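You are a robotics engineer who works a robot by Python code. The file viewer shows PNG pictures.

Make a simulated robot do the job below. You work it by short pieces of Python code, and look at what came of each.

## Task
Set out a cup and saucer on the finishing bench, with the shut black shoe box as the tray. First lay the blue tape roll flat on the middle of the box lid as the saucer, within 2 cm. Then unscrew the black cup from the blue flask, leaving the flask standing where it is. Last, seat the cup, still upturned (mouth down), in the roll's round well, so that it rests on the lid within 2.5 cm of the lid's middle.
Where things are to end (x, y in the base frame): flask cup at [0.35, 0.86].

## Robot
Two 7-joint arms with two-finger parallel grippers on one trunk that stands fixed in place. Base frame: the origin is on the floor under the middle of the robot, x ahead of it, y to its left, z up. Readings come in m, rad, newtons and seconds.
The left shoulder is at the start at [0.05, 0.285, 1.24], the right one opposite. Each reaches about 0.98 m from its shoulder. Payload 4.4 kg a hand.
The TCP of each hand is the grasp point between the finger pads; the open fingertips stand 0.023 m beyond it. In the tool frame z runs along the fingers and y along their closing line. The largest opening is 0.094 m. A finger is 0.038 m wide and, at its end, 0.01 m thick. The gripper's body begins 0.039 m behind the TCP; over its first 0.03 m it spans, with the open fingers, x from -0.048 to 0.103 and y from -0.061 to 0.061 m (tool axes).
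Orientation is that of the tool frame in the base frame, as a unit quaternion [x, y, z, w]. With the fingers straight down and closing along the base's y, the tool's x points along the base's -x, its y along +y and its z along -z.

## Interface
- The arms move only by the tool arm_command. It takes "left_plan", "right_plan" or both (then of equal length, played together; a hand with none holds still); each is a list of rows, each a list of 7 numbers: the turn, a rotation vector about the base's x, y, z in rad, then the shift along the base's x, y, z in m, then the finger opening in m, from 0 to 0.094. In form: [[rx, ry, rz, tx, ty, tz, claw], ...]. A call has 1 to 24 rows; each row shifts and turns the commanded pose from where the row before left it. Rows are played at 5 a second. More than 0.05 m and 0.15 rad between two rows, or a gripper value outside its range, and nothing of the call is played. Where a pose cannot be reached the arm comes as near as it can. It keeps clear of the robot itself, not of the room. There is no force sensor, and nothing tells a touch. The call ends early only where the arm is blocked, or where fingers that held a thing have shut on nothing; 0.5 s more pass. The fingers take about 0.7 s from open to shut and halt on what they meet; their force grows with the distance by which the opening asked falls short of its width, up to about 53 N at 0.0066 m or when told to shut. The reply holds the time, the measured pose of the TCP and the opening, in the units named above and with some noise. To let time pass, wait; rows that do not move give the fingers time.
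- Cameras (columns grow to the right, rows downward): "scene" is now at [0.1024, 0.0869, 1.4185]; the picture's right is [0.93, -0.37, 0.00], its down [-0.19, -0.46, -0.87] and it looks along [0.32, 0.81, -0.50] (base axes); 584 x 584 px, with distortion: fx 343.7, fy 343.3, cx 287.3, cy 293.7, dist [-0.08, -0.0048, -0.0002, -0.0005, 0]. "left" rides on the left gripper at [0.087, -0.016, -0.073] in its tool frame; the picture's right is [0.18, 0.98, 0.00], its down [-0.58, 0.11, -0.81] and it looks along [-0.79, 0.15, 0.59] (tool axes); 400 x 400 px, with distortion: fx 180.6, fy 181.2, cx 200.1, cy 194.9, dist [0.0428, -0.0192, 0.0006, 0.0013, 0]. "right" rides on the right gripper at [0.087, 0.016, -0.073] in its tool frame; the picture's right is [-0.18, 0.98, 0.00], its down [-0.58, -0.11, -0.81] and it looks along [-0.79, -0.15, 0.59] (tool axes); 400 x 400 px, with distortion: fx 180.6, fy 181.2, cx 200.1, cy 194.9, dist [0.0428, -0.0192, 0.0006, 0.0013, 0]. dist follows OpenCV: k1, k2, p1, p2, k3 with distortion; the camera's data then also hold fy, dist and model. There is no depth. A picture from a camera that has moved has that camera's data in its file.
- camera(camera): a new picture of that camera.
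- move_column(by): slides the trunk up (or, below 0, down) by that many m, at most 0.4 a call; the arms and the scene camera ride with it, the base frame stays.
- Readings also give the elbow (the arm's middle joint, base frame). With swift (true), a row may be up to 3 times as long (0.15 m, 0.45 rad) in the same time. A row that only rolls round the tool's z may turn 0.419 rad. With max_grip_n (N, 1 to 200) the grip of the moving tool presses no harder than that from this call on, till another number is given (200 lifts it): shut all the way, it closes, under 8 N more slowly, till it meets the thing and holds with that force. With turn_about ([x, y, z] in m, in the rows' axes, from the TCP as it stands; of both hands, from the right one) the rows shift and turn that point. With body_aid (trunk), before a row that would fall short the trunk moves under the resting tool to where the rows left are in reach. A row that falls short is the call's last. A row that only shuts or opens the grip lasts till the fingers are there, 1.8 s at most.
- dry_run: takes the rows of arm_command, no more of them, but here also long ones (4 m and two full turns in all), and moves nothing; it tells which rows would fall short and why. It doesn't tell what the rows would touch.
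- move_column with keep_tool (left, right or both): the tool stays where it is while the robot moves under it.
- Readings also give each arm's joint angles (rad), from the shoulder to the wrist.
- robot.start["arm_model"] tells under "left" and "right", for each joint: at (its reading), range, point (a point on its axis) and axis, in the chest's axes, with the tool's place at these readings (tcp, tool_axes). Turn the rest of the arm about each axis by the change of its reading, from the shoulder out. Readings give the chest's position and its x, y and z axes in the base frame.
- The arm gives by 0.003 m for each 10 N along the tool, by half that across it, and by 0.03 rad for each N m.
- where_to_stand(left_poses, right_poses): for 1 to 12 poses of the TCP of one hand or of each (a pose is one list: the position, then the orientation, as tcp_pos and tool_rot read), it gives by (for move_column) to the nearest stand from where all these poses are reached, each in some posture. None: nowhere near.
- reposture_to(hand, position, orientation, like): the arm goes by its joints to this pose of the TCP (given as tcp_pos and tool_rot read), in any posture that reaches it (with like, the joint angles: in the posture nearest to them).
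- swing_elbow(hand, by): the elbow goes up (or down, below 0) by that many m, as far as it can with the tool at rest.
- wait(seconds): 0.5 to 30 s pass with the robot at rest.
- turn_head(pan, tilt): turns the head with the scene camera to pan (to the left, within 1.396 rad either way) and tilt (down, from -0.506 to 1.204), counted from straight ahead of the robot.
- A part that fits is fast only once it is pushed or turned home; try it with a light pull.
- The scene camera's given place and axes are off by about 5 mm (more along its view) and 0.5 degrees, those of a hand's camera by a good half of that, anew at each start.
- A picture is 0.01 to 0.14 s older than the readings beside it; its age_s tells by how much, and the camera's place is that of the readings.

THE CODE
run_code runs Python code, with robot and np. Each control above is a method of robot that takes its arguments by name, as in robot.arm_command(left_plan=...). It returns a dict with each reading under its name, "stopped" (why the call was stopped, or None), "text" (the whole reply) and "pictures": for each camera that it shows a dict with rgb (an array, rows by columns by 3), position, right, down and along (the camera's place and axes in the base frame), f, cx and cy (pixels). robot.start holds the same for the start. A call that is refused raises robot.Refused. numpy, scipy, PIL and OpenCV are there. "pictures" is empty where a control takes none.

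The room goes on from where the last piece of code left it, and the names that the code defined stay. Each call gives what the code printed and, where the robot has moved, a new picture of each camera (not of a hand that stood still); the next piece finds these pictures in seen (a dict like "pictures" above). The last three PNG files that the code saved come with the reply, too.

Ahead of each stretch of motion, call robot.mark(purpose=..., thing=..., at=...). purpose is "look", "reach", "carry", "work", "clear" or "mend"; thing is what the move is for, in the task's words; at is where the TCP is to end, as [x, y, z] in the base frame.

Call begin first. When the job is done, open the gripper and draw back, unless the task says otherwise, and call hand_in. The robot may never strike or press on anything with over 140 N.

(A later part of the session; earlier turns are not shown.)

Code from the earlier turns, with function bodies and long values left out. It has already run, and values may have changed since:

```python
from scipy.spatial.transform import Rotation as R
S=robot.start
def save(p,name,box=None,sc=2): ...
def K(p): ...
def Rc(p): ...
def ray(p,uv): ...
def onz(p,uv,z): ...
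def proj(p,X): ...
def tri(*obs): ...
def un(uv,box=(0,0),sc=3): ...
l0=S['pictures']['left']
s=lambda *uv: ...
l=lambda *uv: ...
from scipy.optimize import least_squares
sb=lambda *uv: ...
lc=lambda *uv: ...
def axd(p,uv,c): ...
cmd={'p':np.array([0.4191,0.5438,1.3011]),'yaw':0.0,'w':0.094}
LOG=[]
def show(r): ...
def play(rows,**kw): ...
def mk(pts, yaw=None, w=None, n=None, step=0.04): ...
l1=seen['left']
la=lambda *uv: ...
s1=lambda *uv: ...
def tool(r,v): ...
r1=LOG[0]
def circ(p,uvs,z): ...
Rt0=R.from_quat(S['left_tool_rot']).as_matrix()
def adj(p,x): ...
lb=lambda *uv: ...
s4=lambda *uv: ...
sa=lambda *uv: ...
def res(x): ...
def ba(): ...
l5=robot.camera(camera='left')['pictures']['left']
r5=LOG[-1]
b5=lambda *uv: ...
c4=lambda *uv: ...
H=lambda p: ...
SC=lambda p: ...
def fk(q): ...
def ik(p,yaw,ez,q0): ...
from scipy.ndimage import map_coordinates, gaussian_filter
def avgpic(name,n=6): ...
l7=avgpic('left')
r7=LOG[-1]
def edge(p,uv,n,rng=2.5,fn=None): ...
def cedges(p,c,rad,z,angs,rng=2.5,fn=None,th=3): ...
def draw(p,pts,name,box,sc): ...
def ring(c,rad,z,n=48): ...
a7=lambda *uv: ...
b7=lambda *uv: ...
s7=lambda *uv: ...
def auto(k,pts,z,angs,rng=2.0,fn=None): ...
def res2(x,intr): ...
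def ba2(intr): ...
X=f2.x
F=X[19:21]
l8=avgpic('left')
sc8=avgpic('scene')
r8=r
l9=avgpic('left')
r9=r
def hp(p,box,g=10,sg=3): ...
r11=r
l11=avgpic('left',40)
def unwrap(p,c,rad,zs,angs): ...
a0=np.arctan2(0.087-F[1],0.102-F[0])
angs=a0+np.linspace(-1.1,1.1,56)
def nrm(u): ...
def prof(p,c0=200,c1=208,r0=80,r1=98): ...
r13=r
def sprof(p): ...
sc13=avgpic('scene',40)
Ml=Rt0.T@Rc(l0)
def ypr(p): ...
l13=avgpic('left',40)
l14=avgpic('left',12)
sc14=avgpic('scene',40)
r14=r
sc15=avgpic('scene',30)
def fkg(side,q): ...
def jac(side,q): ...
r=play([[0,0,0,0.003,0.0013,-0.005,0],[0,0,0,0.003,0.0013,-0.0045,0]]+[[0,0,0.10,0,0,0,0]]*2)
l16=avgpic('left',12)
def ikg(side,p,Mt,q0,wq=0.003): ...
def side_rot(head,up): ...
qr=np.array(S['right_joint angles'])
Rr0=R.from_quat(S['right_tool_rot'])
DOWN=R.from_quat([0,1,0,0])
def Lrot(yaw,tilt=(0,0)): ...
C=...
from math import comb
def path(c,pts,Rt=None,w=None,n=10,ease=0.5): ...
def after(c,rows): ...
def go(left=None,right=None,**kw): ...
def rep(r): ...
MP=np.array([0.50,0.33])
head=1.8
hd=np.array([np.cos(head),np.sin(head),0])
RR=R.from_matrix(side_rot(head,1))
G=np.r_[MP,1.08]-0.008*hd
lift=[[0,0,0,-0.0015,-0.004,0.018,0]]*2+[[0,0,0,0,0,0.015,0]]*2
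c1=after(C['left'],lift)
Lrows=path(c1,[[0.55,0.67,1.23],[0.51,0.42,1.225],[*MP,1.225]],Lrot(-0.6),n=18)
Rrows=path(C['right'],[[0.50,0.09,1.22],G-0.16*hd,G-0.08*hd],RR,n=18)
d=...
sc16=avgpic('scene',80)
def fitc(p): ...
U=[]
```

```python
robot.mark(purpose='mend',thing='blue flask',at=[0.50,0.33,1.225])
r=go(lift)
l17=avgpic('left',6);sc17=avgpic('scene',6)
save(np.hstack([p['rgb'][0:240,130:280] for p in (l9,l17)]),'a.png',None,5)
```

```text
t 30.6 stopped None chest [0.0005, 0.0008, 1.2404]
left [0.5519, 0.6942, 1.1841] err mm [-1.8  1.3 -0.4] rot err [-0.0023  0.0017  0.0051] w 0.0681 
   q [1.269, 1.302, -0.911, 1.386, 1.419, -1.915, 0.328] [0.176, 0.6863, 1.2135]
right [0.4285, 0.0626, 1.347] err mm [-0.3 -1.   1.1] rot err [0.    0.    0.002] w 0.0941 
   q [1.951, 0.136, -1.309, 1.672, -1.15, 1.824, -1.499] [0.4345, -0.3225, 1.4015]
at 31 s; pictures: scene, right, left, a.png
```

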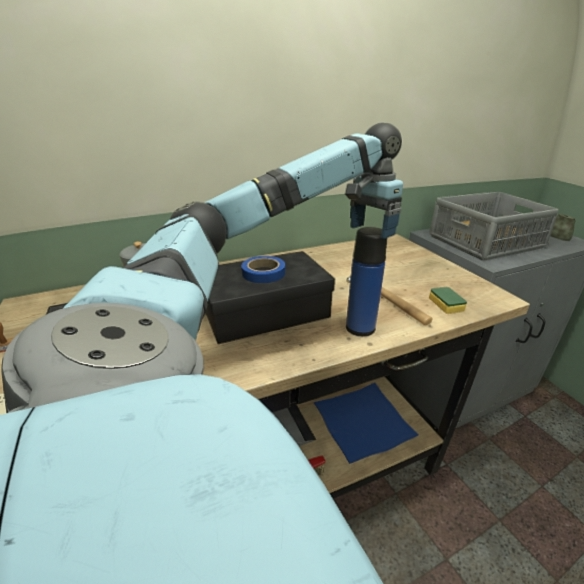

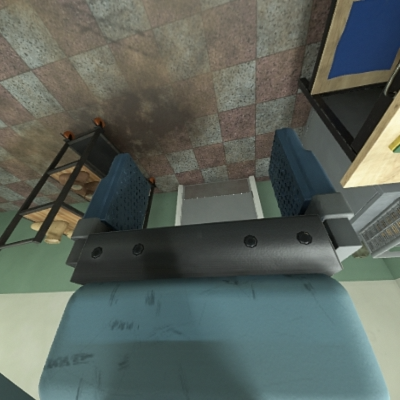

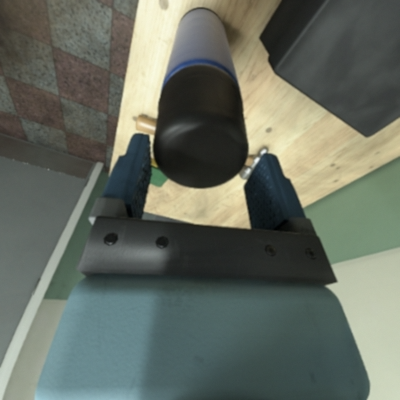

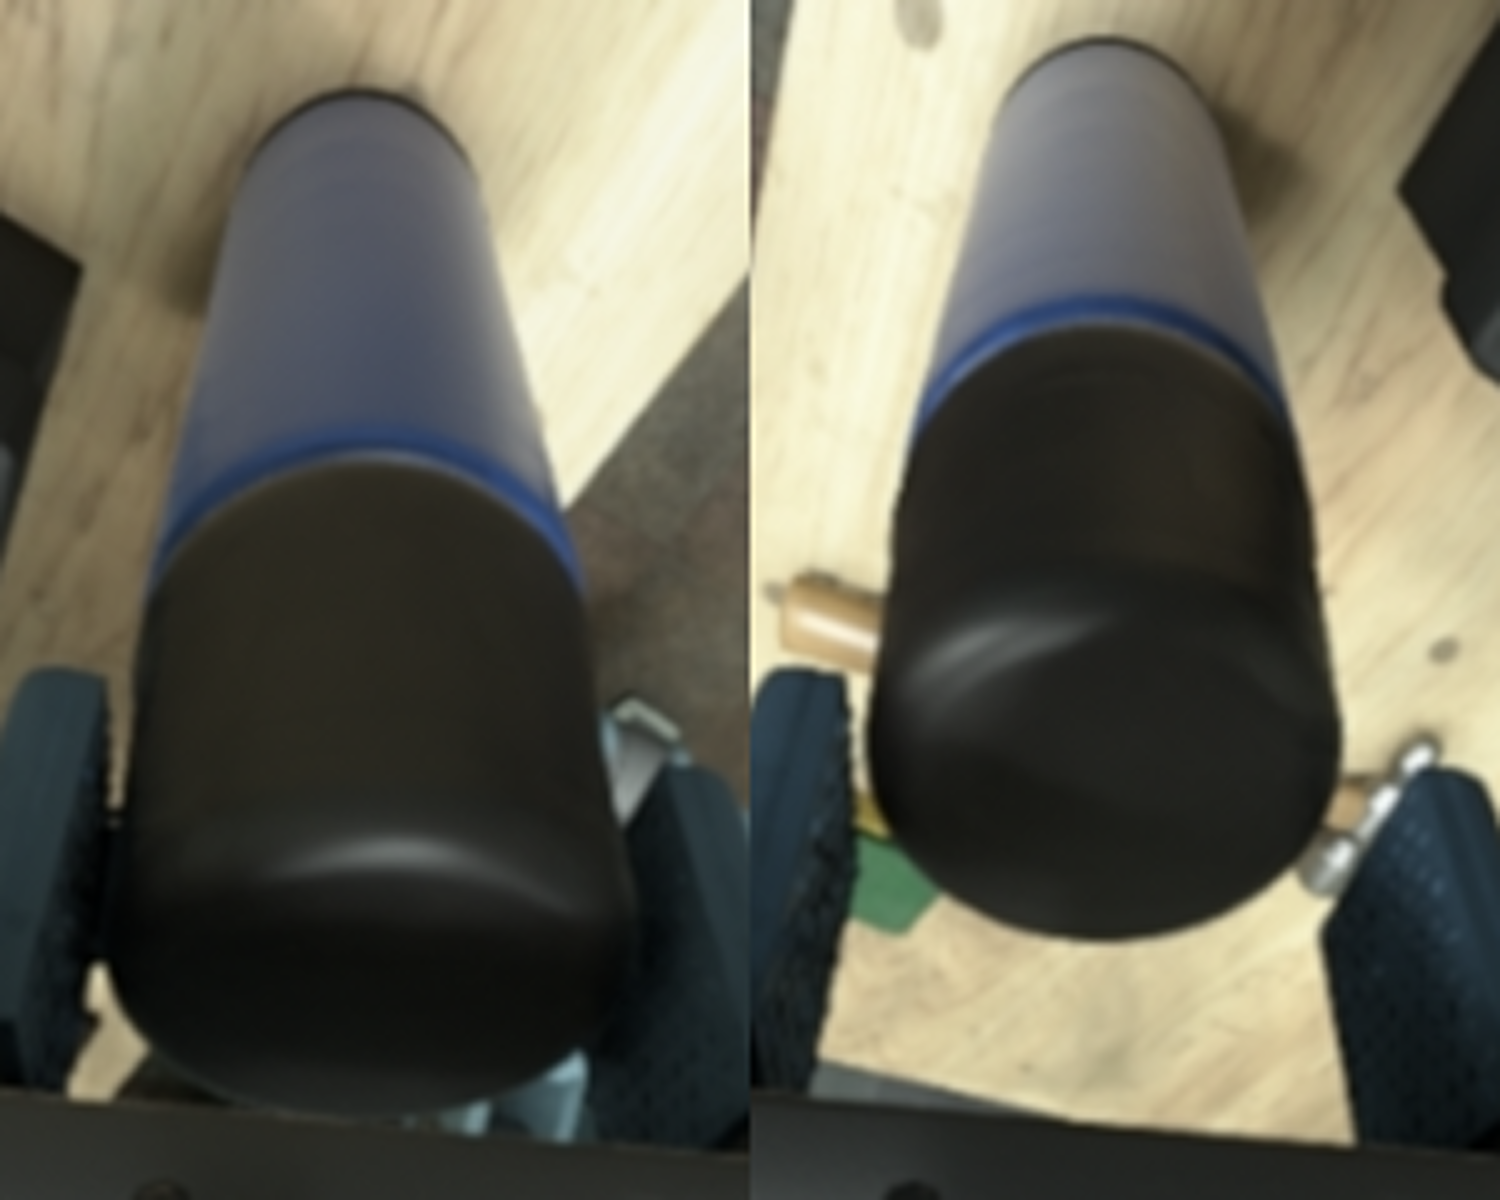

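```python
print(r['text'])
save(np.clip(255*(l17['rgb']/255)**0.6,0,255),'a.png',(100,50,320,250),6)
save(np.hstack([np.clip(255*(p['rgb'][190:345,330:410]/255)**0.7,0,255) for p in (sc8,sc16,sc17)]),'b.png',None,6)
save(np.clip(255*(l16['rgb']/255)**0.6,0,255),'c.png',(100,50,320,250),6)
c=robot.camera(camera='left');print({k:v for k,v in c.items() if k!='pictures'})
print(LOG[8]['text'][:400]); print(LOG[2]['text'][:300])
```

```text
time: 30.6
left_tcp_pos: [0.5519, 0.6942, 1.1841]
left_tool_rot: [-0.149, 0.989, -0.001, -0.001]
left_gripper_width: 0.0681
left_joint angles: [1.269, 1.302, -0.911, 1.386, 1.419, -1.915, 0.328]
left_elbow: [0.176, 0.6863, 1.2135]
right_tcp_pos: [0.4285, 0.0626, 1.347]
right_tool_rot: [-0.001, 1.0, 0.0, 0.0]
right_gripper_width: 0.0941
right_joint angles: [1.951, 0.136, -1.309, 1.672, -1.15, 1.824, -1.499]
right_elbow: [0.4345, -0.3225, 1.4015]
left joints allow a turn about the tool's z of: [3.316, -2.618]
trunk travel left (down, up): [-0.32, 0.244]
chest position: [0.0005, 0.0008, 1.2404]
chest axes: [[1.0, 0.0, 0.0], [0.0, 1.0, 0.0002], [0.0, -0.0002, 1.0]]
head pan, tilt: [1.189, 0.518]
{'stopped': None, 'text': 'taken', 'taken': ''}
time: 20.3
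left_tcp_pos: [0.5479, 0.6958, 1.1547]
left_tool_rot: [0.985, 0.173, -0.002, 0.001]
left_gripper_width: 0.0724
left_joint angles: [1.23, 1.335, -0.956, 1.412, 1.447, -1.838, -2.759]
left_elbow: [0.1644, 0.6915, 1.2118]
right_tcp_pos: [0.4288, 0.0636, 1.3459]
right_tool_rot: [-0.001, 1.0, 0.0, 0.0]
right_gripper_width: 0.0941
right_joint angles: [1.95, 0.136, -1.311, 1.674, -1.152, 1.822
time: 6.2
left_tcp_pos: [0.3029, 0.6292, 0.9282]
left_tool_rot: [0.001, 1.0, -0.001, 0.001]
left_gripper_width: 0.0219
left_joint angles: [0.565, 1.888, -1.215, 2.07, 1.524, -0.897, 0.253]
left_elbow: [-0.0056, 0.6892, 1.3426]
right_tcp_pos: [0.4288, 0.0636, 1.3459]
right_tool_rot: [-0.001, 1.0, 0.0
at 31 s; pictures: a.png, b.png, c.png
```

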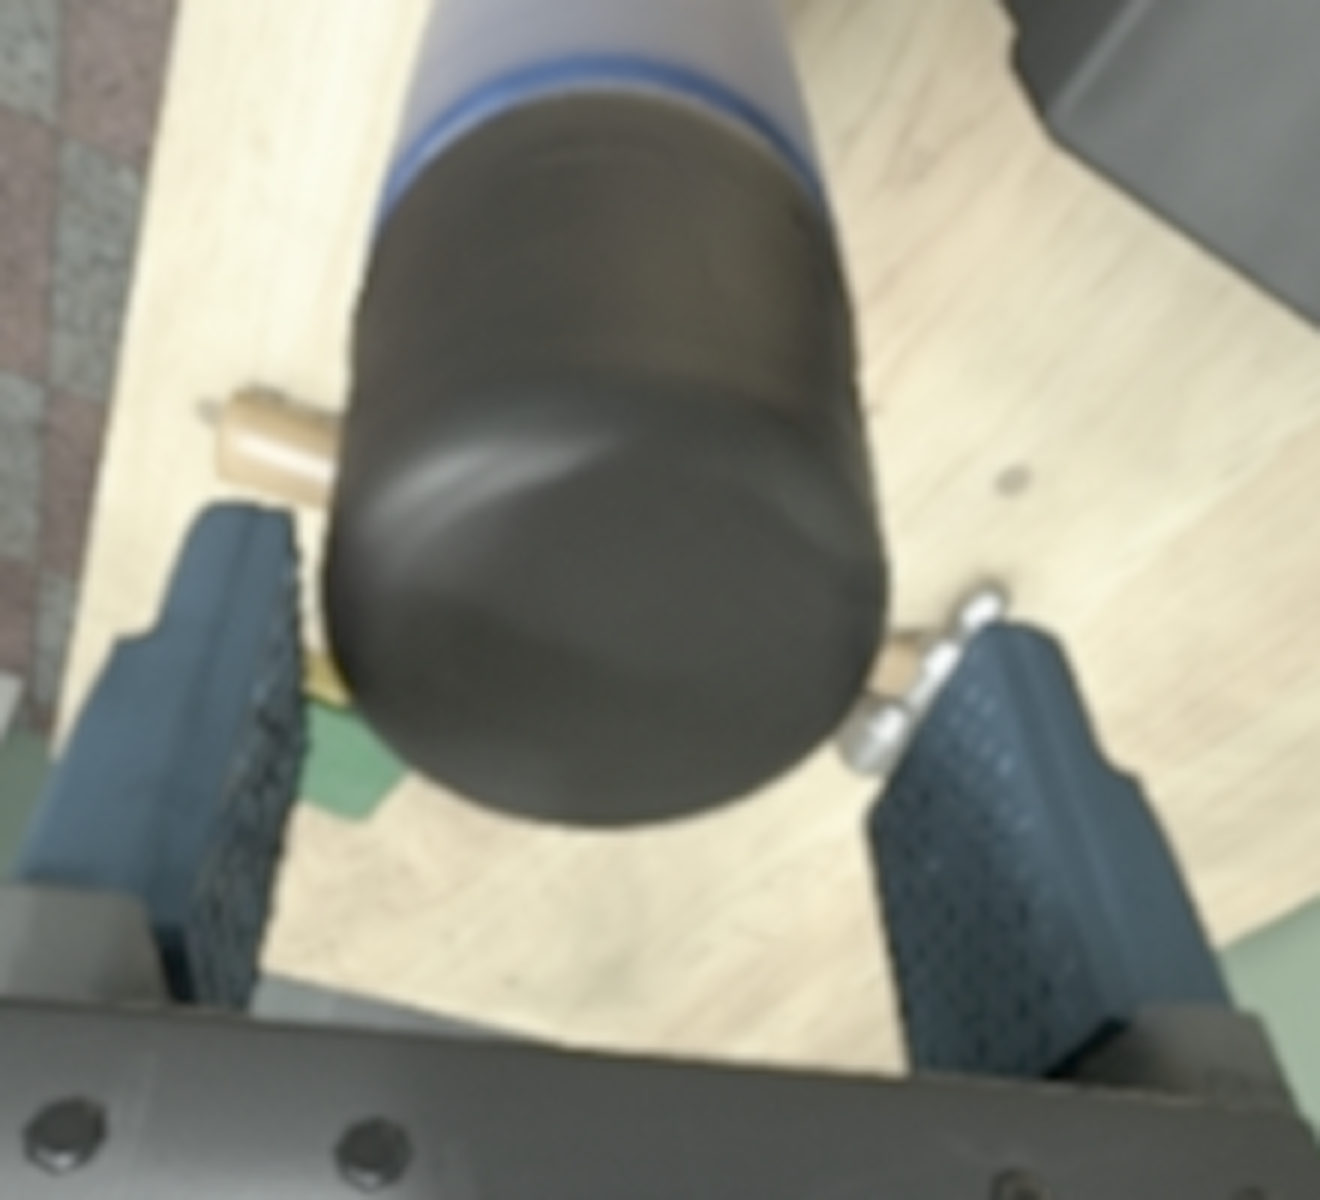

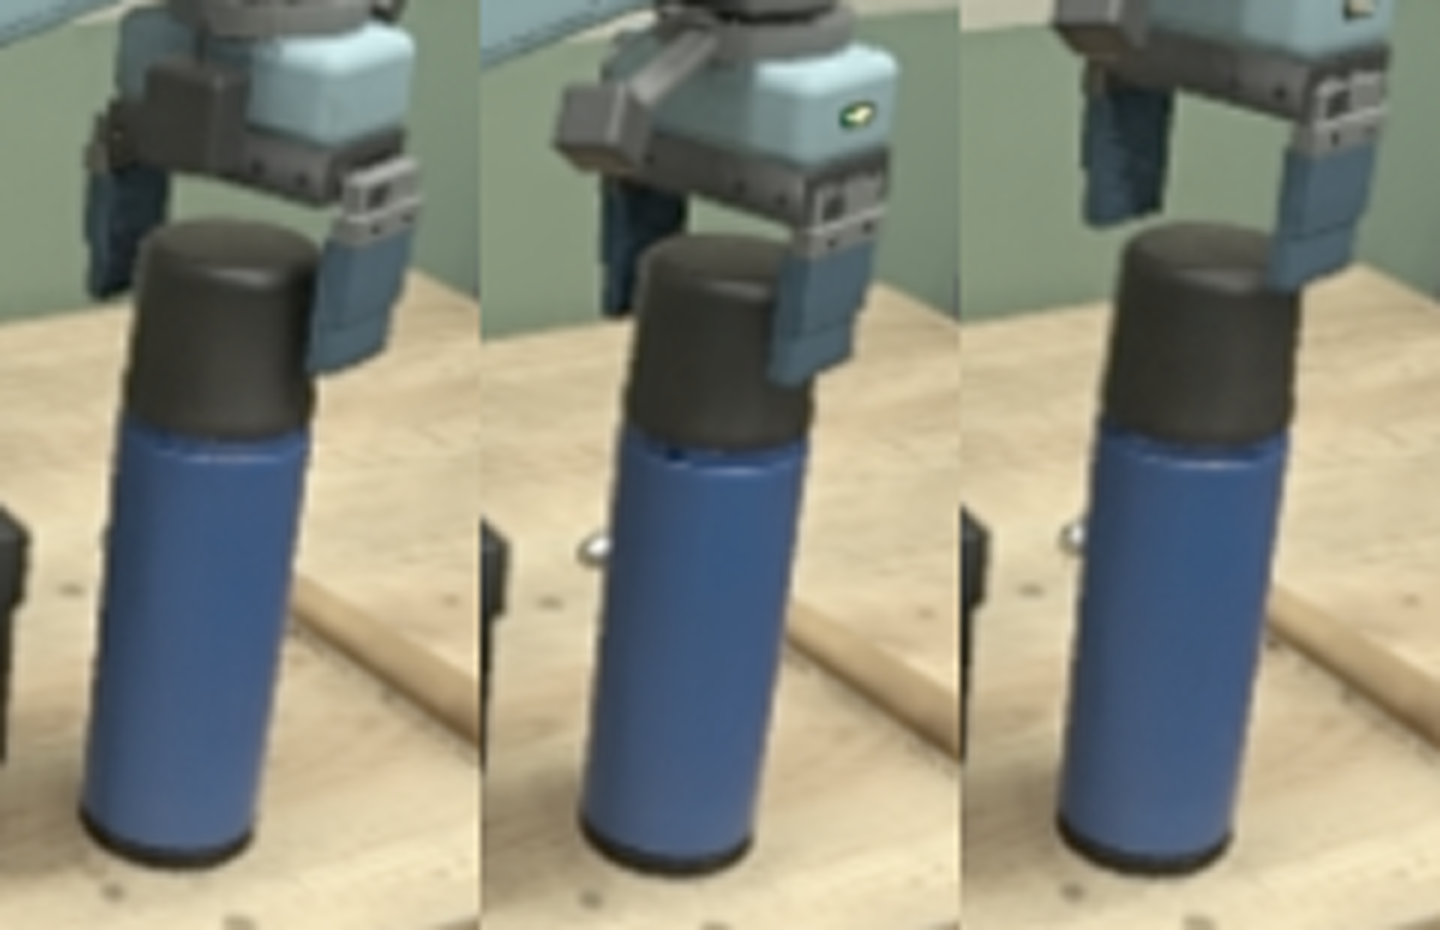

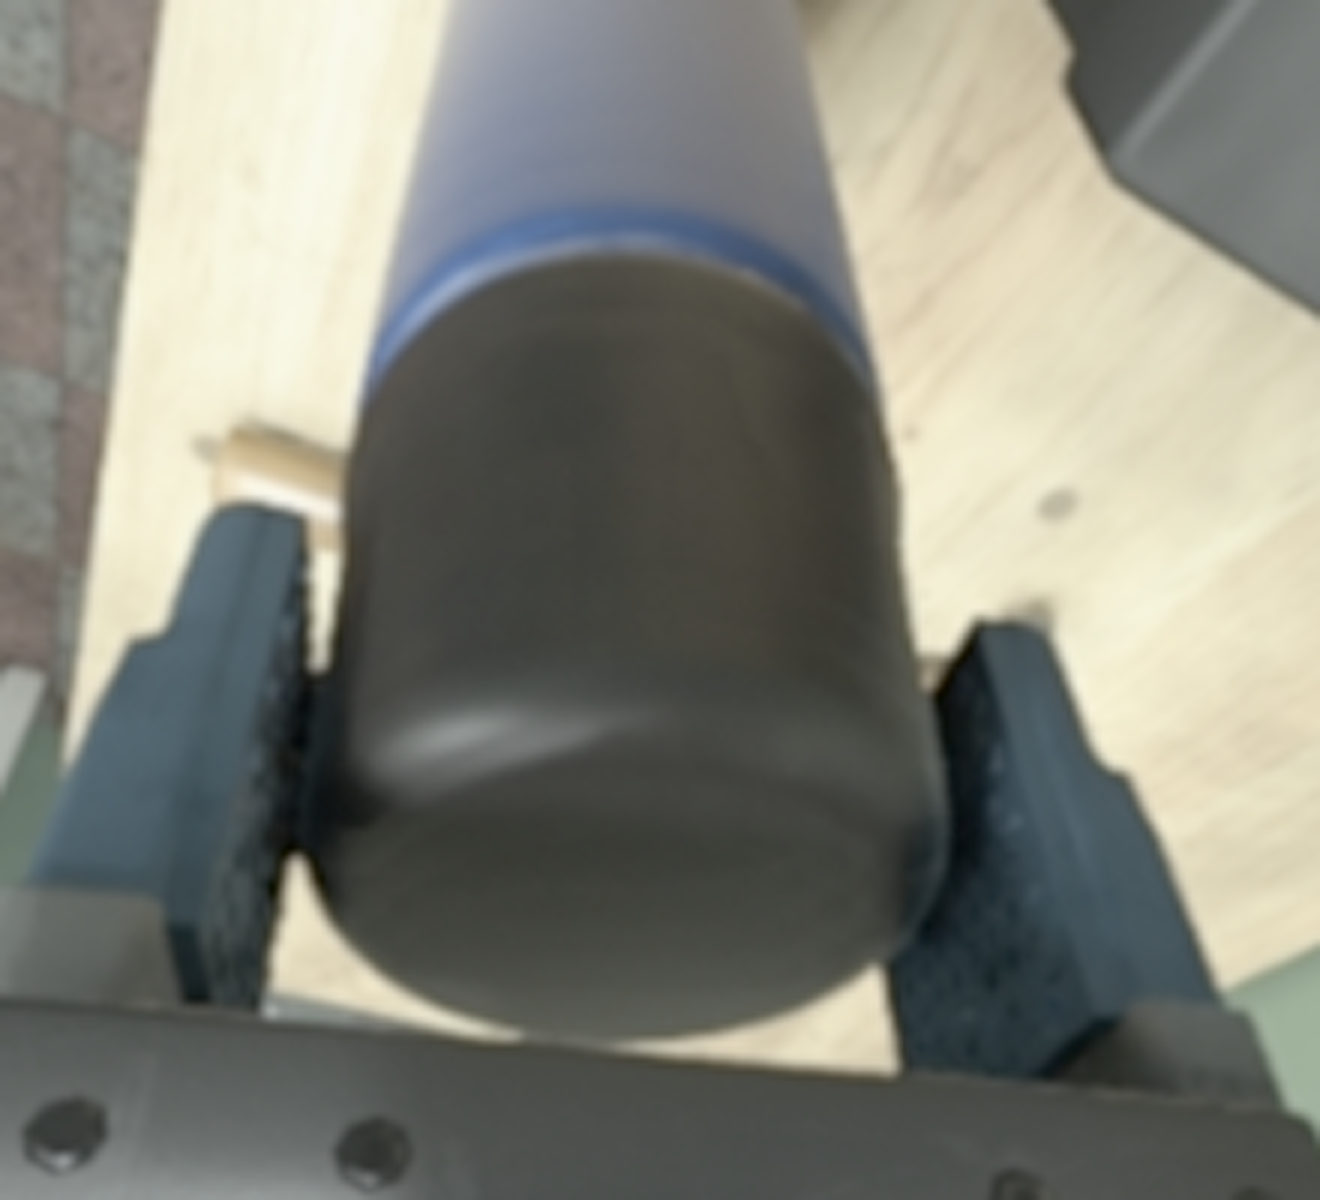

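```python
def toolfr(p):
    M=Rc(p)@Ml.T;U_,_,V_=np.linalg.svd(M);M=U_@V_;return np.array(p['position'])-M@camoff,M
camoff=Rt0.T@(l0['position']-np.array(S['left_tcp_pos']));print(camoff)
def fitfl(p,c0,zb,rad=0.0372):
    hp_=H(p);ac=np.arctan2(*(hp_['position'][:2]-c0)[::-1]);c=np.array(c0,float)
    for it,rng in enumerate((5,2.5)):
        b=cedges(hp_,c,rad,zb,np.degrees(ac)+np.arange(-50,51,12.5),rng,fn=lambda pr:pr[0])
        Pb=np.array([onz(hp_,uv,zb)[:2] for uv in b]);c=least_squares(lambda x:np.linalg.norm(Pb-x,axis=1)-rad,c,loss='soft_l1',f_scale=0.0005).x
    return c,b
for nme,p,c0 in (('8',l8,F),('9',l9,F),('13',l13,F),('14',l14,F),('17',l17,[.551,.692])):
    c,b=fitfl(p,np.array(c0),0.8997);t,M=toolfr(p);print(nme,c.round(4),t.round(4),(M.T@(np.r_[c,0.9]-t)).round(4))
P17=np.r_[ring(c,.0372,.8997),ring(c,.0368,1.098),ring(c,.033,1.158)]
draw(l17,proj(H(l17),P17),'a.png',(100,0,320,250),5);draw(sc17,proj(SC(sc17),P17),'b.png',(320,200,410,345),8)
```

```text
[ 0.08703603 -0.01792596 -0.0725    ]
8 [0.5482 0.6943] [0.5506 0.6922 1.1542] [-0.0009 -0.0034  0.2542]
9 [0.548  0.6942] [0.5505 0.6923 1.1543] [-0.0009 -0.0033  0.2543]
13 [0.5466 0.691 ] [0.5462 0.6957 1.1537] [-0.0027 -0.005   0.2536]
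14 [0.5488 0.692 ] [0.5477 0.696  1.1535] [-0.0022 -0.0047  0.2535]
17 [0.55   0.6866] [0.5525 0.6942 1.1841] [ 0.0034 -0.0064  0.2841]
at 31 s; pictures: a.png, b.png
```

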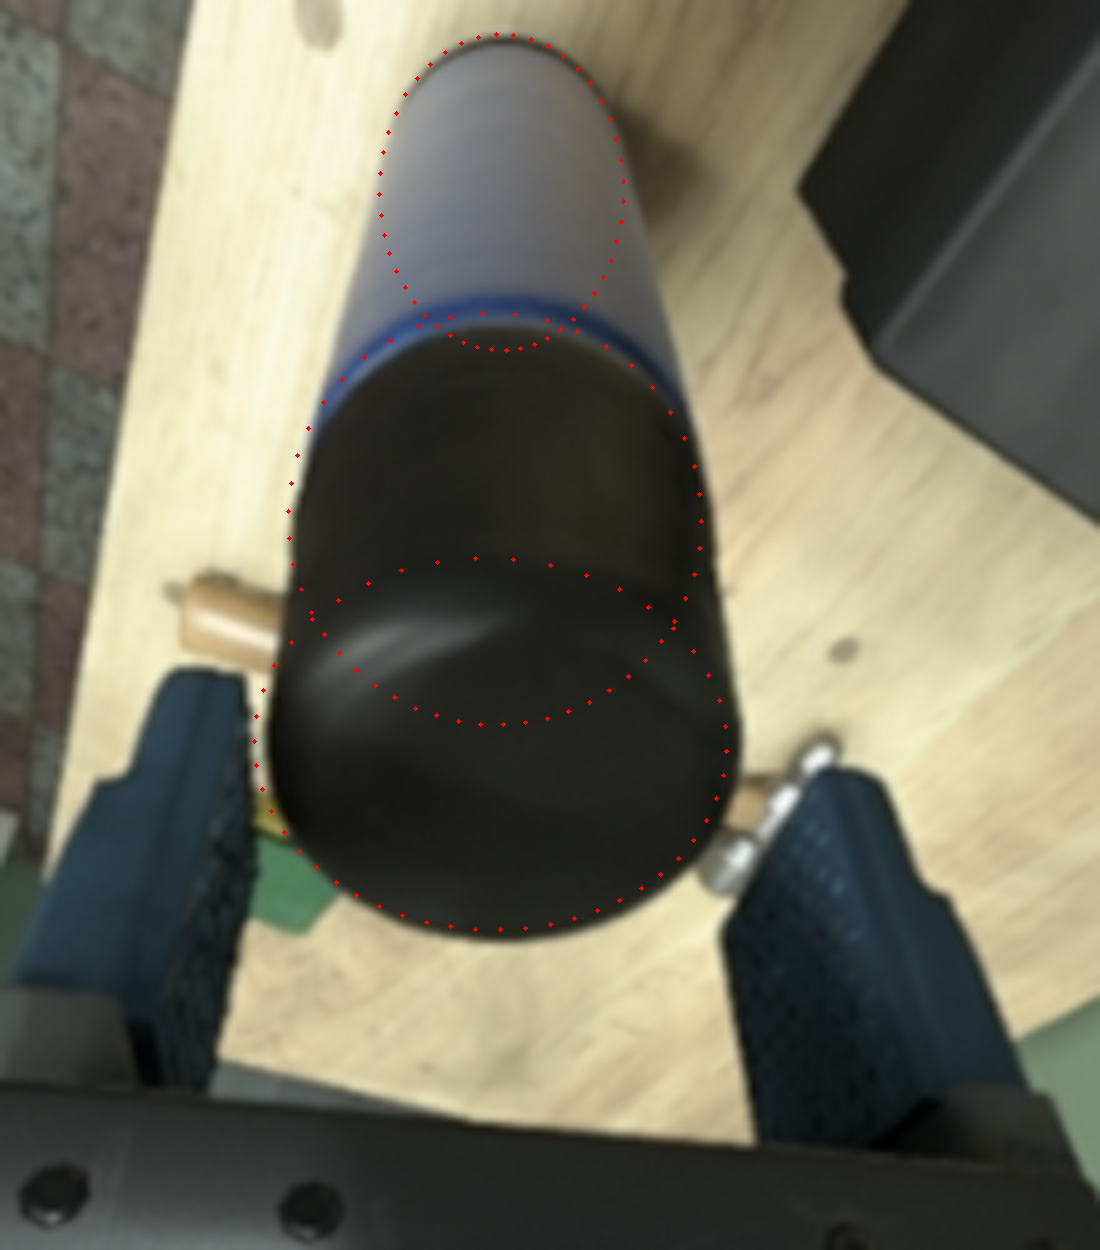

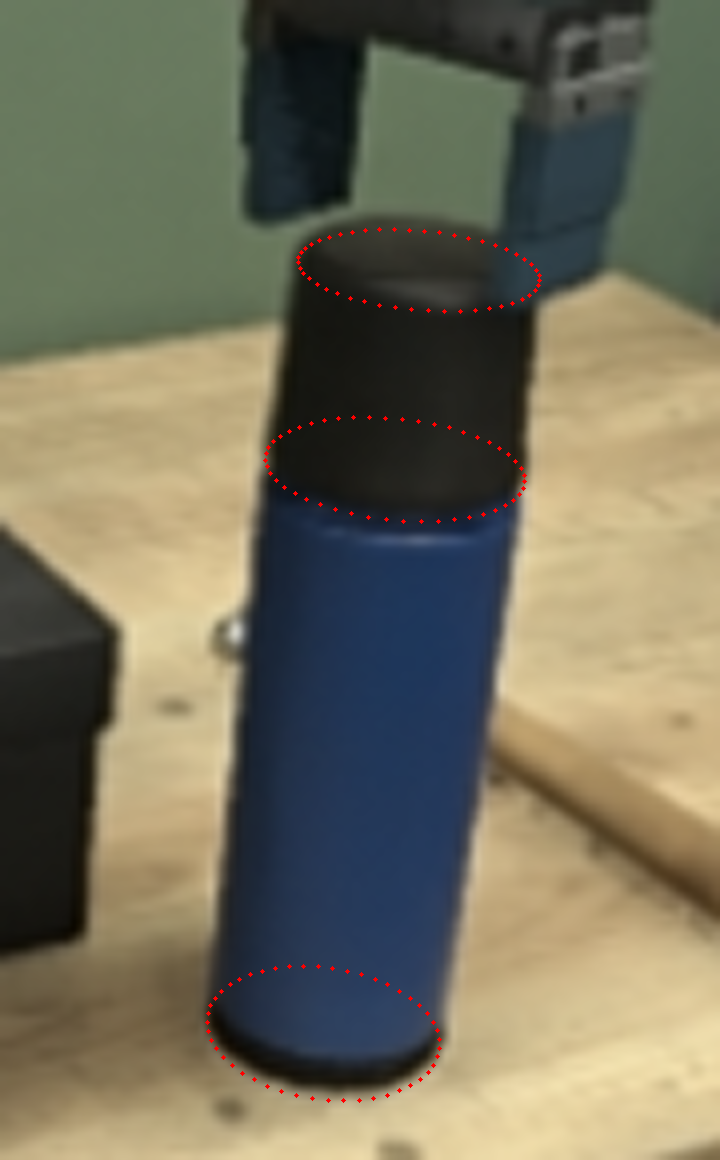

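```python
r17=r
for nme,p,rr in (('0',l0,S),('1',l1,r1),('5',l5,r5),('7',l7,r7),('8',l8,r8),('9',l9,r9),('11',l11,r11),('13',l13,r13),('14',l14,r14),('17',l17,r17)):
    print(nme,((p['position']-tool(rr,[0.087,-0.016,-0.073]))*1000).round(1))
g=lambda p:np.clip(255*(np.asarray(p['rgb'],float)[120:250,80:320]/255)**0.6,0,255)
save(np.vstack([g(l9),g(l16),g(l17)]),'a.png',None,4)
im=np.stack([g(l9).mean(-1),g(l17).mean(-1),g(l17).mean(-1)],-1);save(im,'b.png',None,6)
```

```text
0 [-0.  -1.9 -0.5]
1 [-0.3 -2.3  0.3]
5 [ 1.3 -1.2  0.7]
7 [0.1 0.8 0.2]
8 [ 1.8 -1.4 -0.9]
9 [ 1.8 -1.6 -0.8]
11 [-0.3 -1.7 -0.8]
13 [-1.4 -1.3 -1. ]
14 [ 0.2 -0.7 -1.2]
17 [ 1.2 -1.7 -0.3]
at 31 s; pictures: a.png, b.png
```

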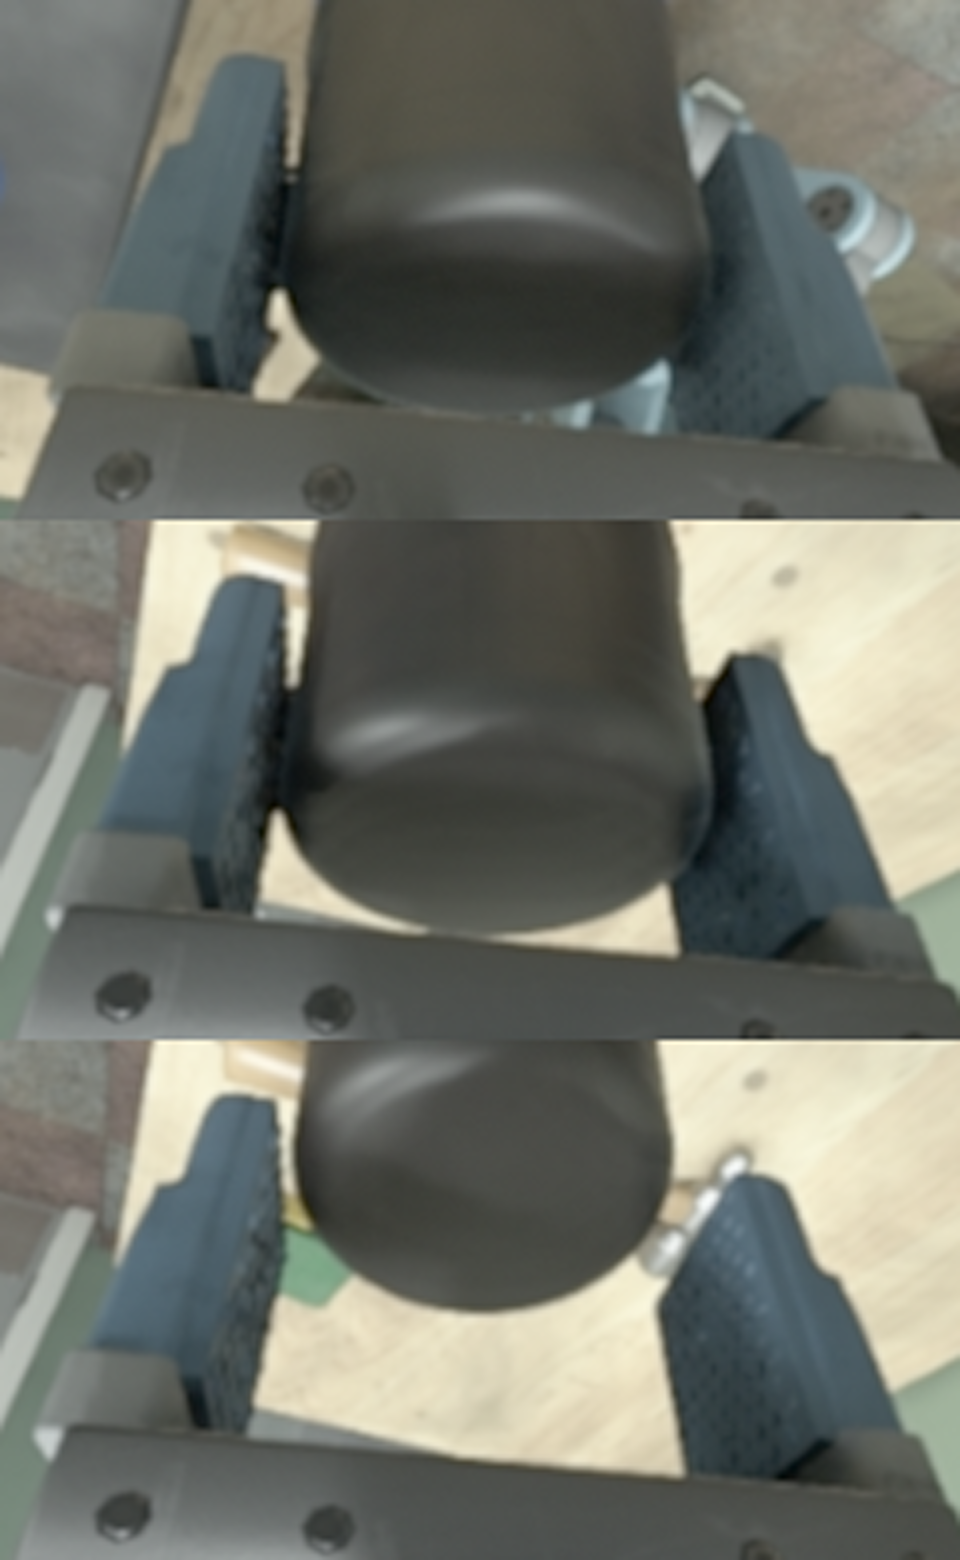

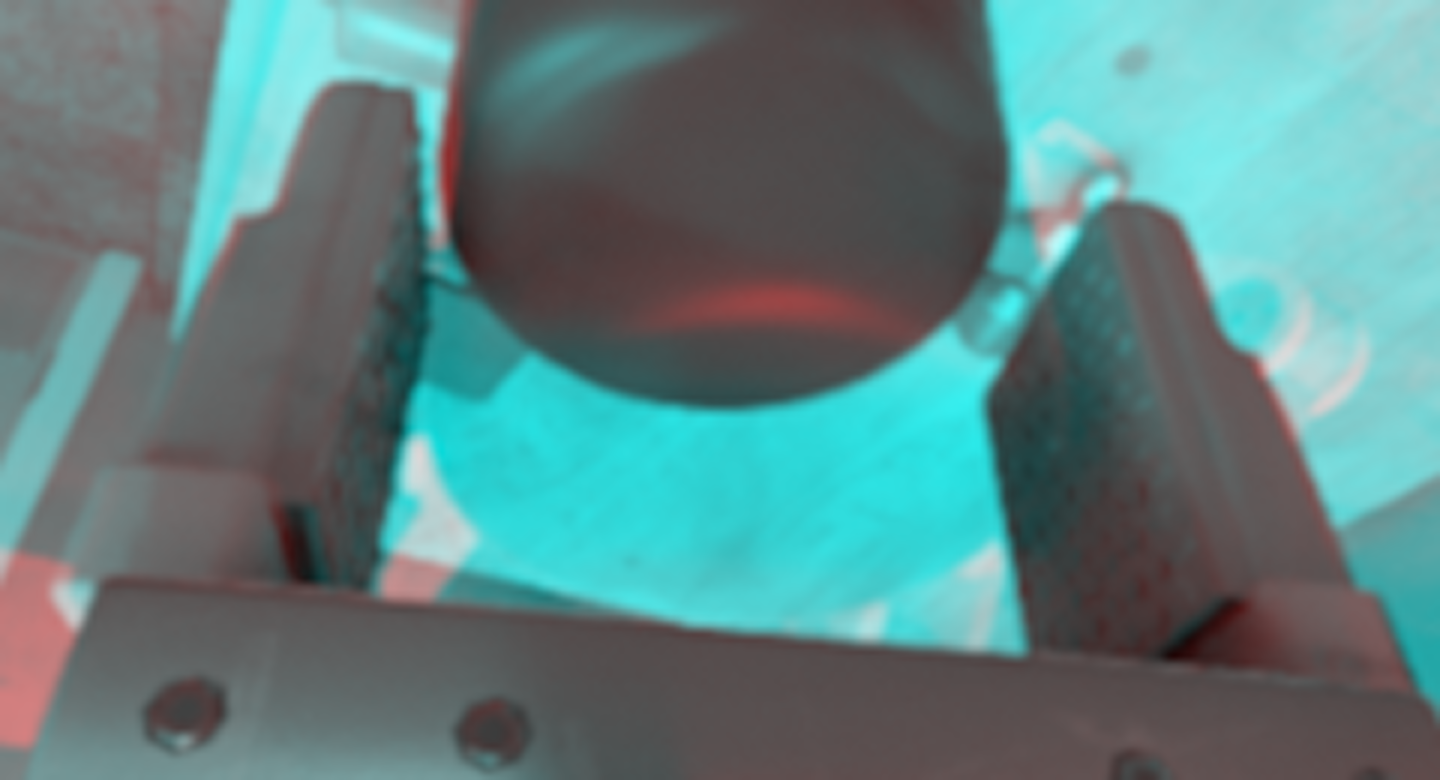

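```python
robot.mark(purpose='mend',thing='black cup',at=[0.551,0.690,1.152])
r=go([[0,0,0,0,0,0,0.094]])
if r['left_gripper_width']>0.088 and r['stopped'] is None:
    l18=avgpic('left',3);c,b=fitfl(l18,np.array([.55,.687]),0.8997);print(c)
    if np.linalg.norm(c-[.55,.6866])<0.003:
        r=go(path(C['left'],[[0.551,0.690,1.175],[0.551,0.690,1.152]],n=3))
l19=avgpic('left',6)
save(np.hstack([np.clip(255*(p['rgb'][0:240,130:280]/255)**.7,0,255) for p in (l9,l19)]),'a.png',None,5)
```

```text
t 31.4 stopped None chest [0.0005, 0.0009, 1.2404]
left [0.5536, 0.694, 1.1848] err mm [-0.1  1.1  0.3] rot err [-0.0023  0.0017  0.0051] w 0.094 
   q [1.267, 1.302, -0.911, 1.386, 1.419, -1.915, 0.328] [0.1747, 0.6839, 1.2156]
right [0.4285, 0.0627, 1.3467] err mm [-0.3 -0.9  0.8] rot err [0.    0.    0.002] w 0.0941 
   q [1.951, 0.136, -1.309, 1.672, -1.152, 1.822, -1.499] [0.4365, -0.3205, 1.3984]
[0.5501075  0.68711003]
t 32.5 stopped None chest [0.0005, 0.0009, 1.2404]
left [0.5514, 0.6926, 1.15] err mm [ 0.4  2.6 -2. ] rot err [-0.002  -0.0003  0.0051] w 0.094 
   q [1.201, 1.323, -0.923, 1.414, 1.435, -1.841, 0.34] [0.1629, 0.6873, 1.2104]
right [0.4285, 0.0628, 1.3465] err mm [-0.3 -0.8  0.6] rot err [0.    0.    0.002] w 0.0941 
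   q [1.95, 0.136, -1.309, 1.674, -1.152, 1.822, -1.499] [0.4365, -0.3205, 1.3984]
at 33 s; pictures: scene, left, a.png
```

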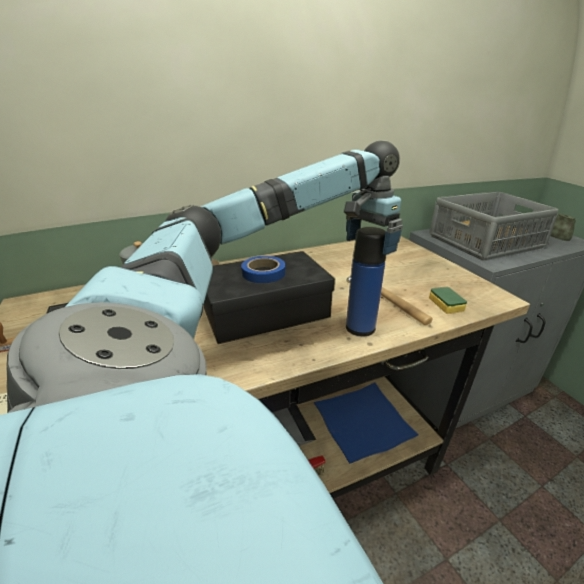

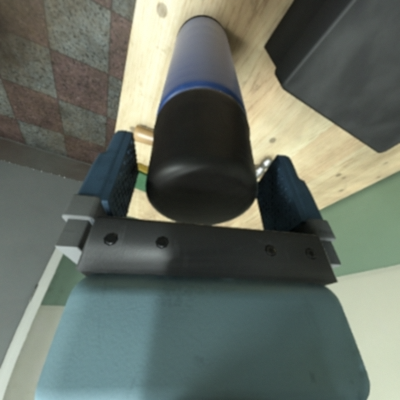

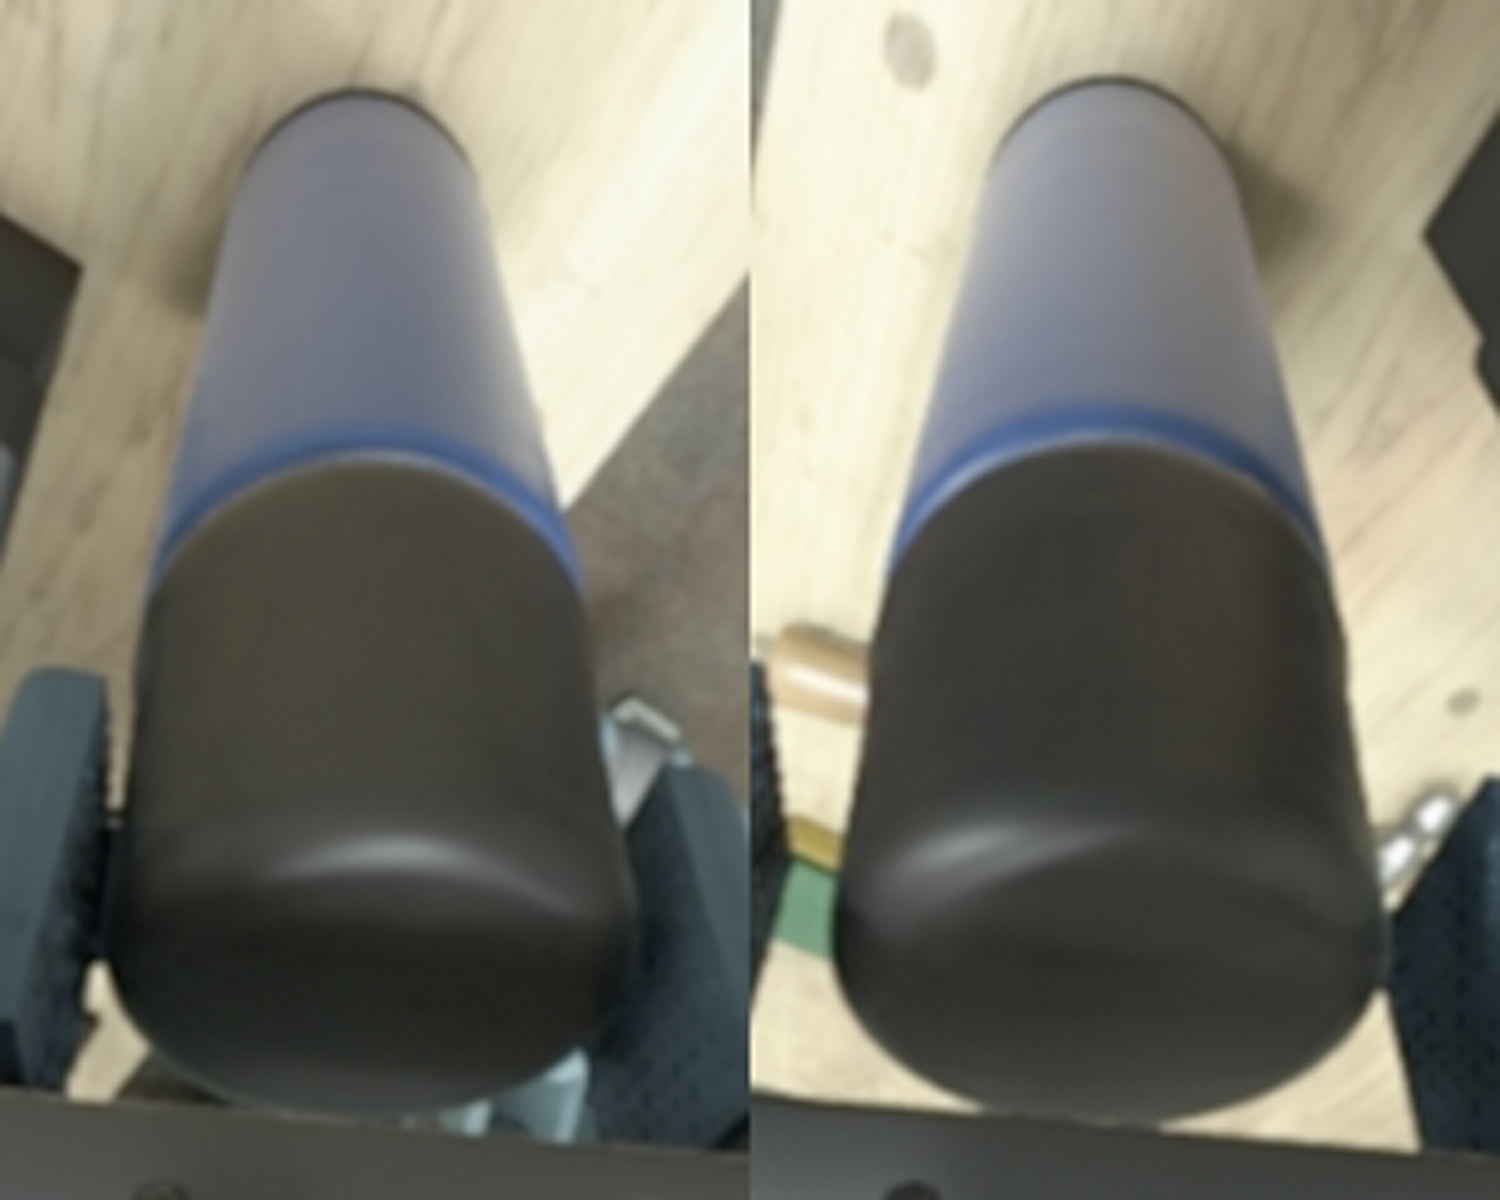

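```python
Mn=np.array([[0.1853,0.9827,0],[-0.5815,0.1097,-0.806],[-0.792,0.1494,0.592]]).T;U_,_,V_=np.linalg.svd(Mn);Mn=U_@V_
def toolcam(p,dx=-0.002):
    # the hand picture, as if the hand stood at the origin, yaw 0, fingers down
    D=DOWN.as_matrix();q=dict(p);q['position']=D@np.array([0.087,-0.0164,-0.073]);q['right'],q['down'],q['along']=(D@Mn).T
    return adj(q,X[:6]+[dx,0,0,0,0,0])
def cupfit(p,zm):
    tc=toolcam(p);c=np.array([0.,0.])
    for rng in (5,2):
        pts=[]
        for h in (0.015,0.022,0.03,0.04,-0.02,-0.035):
            rad=0.0372 if h<0 else 0.0357-(h-0.014)*0.055
            v=tc['position'][:2]-c;ac=np.arctan2(v[1],v[0]);da=np.arccos(rad/np.linalg.norm(v))
            for sg in (-1,1):
                u=proj(tc,[[*(c+rad*np.array([np.cos(ac+sg*da),np.sin(ac+sg*da)])),zm+h]])[0];uv,g_,t=edge(tc,u,[1,0],rng)
                if g_>3: pts.append((uv,rad))
        f=least_squares(lambda x:[axd(tc,uv,x)[0]-rad for uv,rad in pts],c,loss='soft_l1',f_scale=0.0003);c=f.x
    return (c*1000).round(1),(f.fun*1000).round(1)
for nme,p,z in (('8',l8,1.154),('9',l9,1.154),('11',l11,1.154),('14',l14,1.154),('16',l16,1.153),('17',l17,1.1845),('19',l19,1.151)): print(nme,cupfit(p,1.098-z))
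```

```text
8 (array([ 0.3, -3.3]), array([ 0.5,  0.7, -0.1,  0.1,  0.2, -0.1,  0.1, -0.1, -0.4, -0.2, -0.2,  0. ]))
9 (array([ 0.7, -2.2]), array([ 0.5,  0.9, -0.1,  0.1,  0. , -0.1,  0.3, -0.3, -0.2, -0.8, -0.2,  0.3]))
11 (array([ 0.3, -2.2]), array([ 0.6,  0.7,  0.1,  0.1,  0.1, -0.3,  0.1, -0.3, -1.1, -0.1, -0.6,  0.2]))
14 (array([ 0.7, -2.3]), array([ 0.8,  0.4, -0.2,  0.1,  0.2, -0.2,  0.4, -0.4, -0.5, -0. , -0.4,  0.1]))
16 (array([-0.5, -2.1]), array([ 0.7,  0.7, -0. , -0. , -0.3, -0.2, -0.4, -0.3, -0. , -0. ,  0.3,  0.2]))
17 (array([-3.6, -4.6]), array([ 0.4, -0. ,  0. , -0.1, -0. , -0.1,  0.2, -0.1, -0.3,  0.1, -0.3,  0.2]))
19 (array([-2.7, -3.9]), array([ 0.5,  0.3, -0.1, -0.1, -0. ,  0. ,  0.1,  0. , -0.2, -0. , -0.1, -0.1]))
at 33 s; pictures: none, as the robot has not moved
```

```python
toolcam.__defaults__=(0.0002,)
r=go([[0,0,0,-0.0025,-0.0028,0,0.084],[0,0,0,0,0,0,0.0]])
l20=avgpic('left',4);print(cupfit(l20,1.098-1.151))
if 0.069<r['left_gripper_width']<0.076:
    robot.mark(purpose='mend',thing='blue flask',at=[0.50,0.33,1.225])
    r=go([[0,0,0,0,0,0.01,0],[0,0,0,0,0,0.015,0]])
l21=avgpic('left',4);print(cupfit(l21,1.098-1.151))
save(np.hstack([np.clip(255*(p['rgb'][0:240,130:280]/255)**.7,0,255) for p in (l20,l21)]),'a.png',None,5)
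```

```text
t 33.6 stopped None chest [0.0005, 0.0009, 1.2404]
left [0.5491, 0.6885, 1.151] err mm [ 0.6  1.3 -1. ] rot err [0.     0.     0.0051] w 0.0722 
   q [1.196, 1.33, -0.92, 1.429, 1.44, -1.84, 0.351] [0.1618, 0.6892, 1.2081]
right [0.4286, 0.0632, 1.3459] err mm [-0.2 -0.4  0. ] rot err [0.    0.    0.002] w 0.0941 
   q [1.95, 0.136, -1.309, 1.674, -1.152, 1.822, -1.499] [0.4365, -0.3205, 1.3984]
(array([-0.5,  0.1]), array([ 0.7,  0.7, -0. , -0.1,  0. , -0.2,  0.1,  1.1, -0.3, -0.2, -0.2, -0.1]))
t 34.5 stopped None chest [0.0008, 0.0013, 1.2404]
left [0.5488, 0.6881, 1.1763] err mm [ 0.3  0.9 -0.7] rot err [-0.0003  0.002   0.0051] w 0.0722 
   q [1.237, 1.316, -0.901, 1.417, 1.429, -1.899, 0.349] [0.1688, 0.6863, 1.2132]
right [0.429, 0.0636, 1.3458] err mm [ 0.2  0.  -0.1] rot err [0.    0.    0.002] w 0.0941 
   q [1.95, 0.136, -1.309, 1.674, -1.152, 1.822, -1.499] [0.4365, -0.3205, 1.3984]
(array([-0.5,  0.1]), array([ 0.7,  0.6,  0. , -0.1,  0. , -0.2,  0.1,  1.1, -0.4, -0.2, -0.2, -0.1]))
at 35 s; pictures: scene, left, a.png
```

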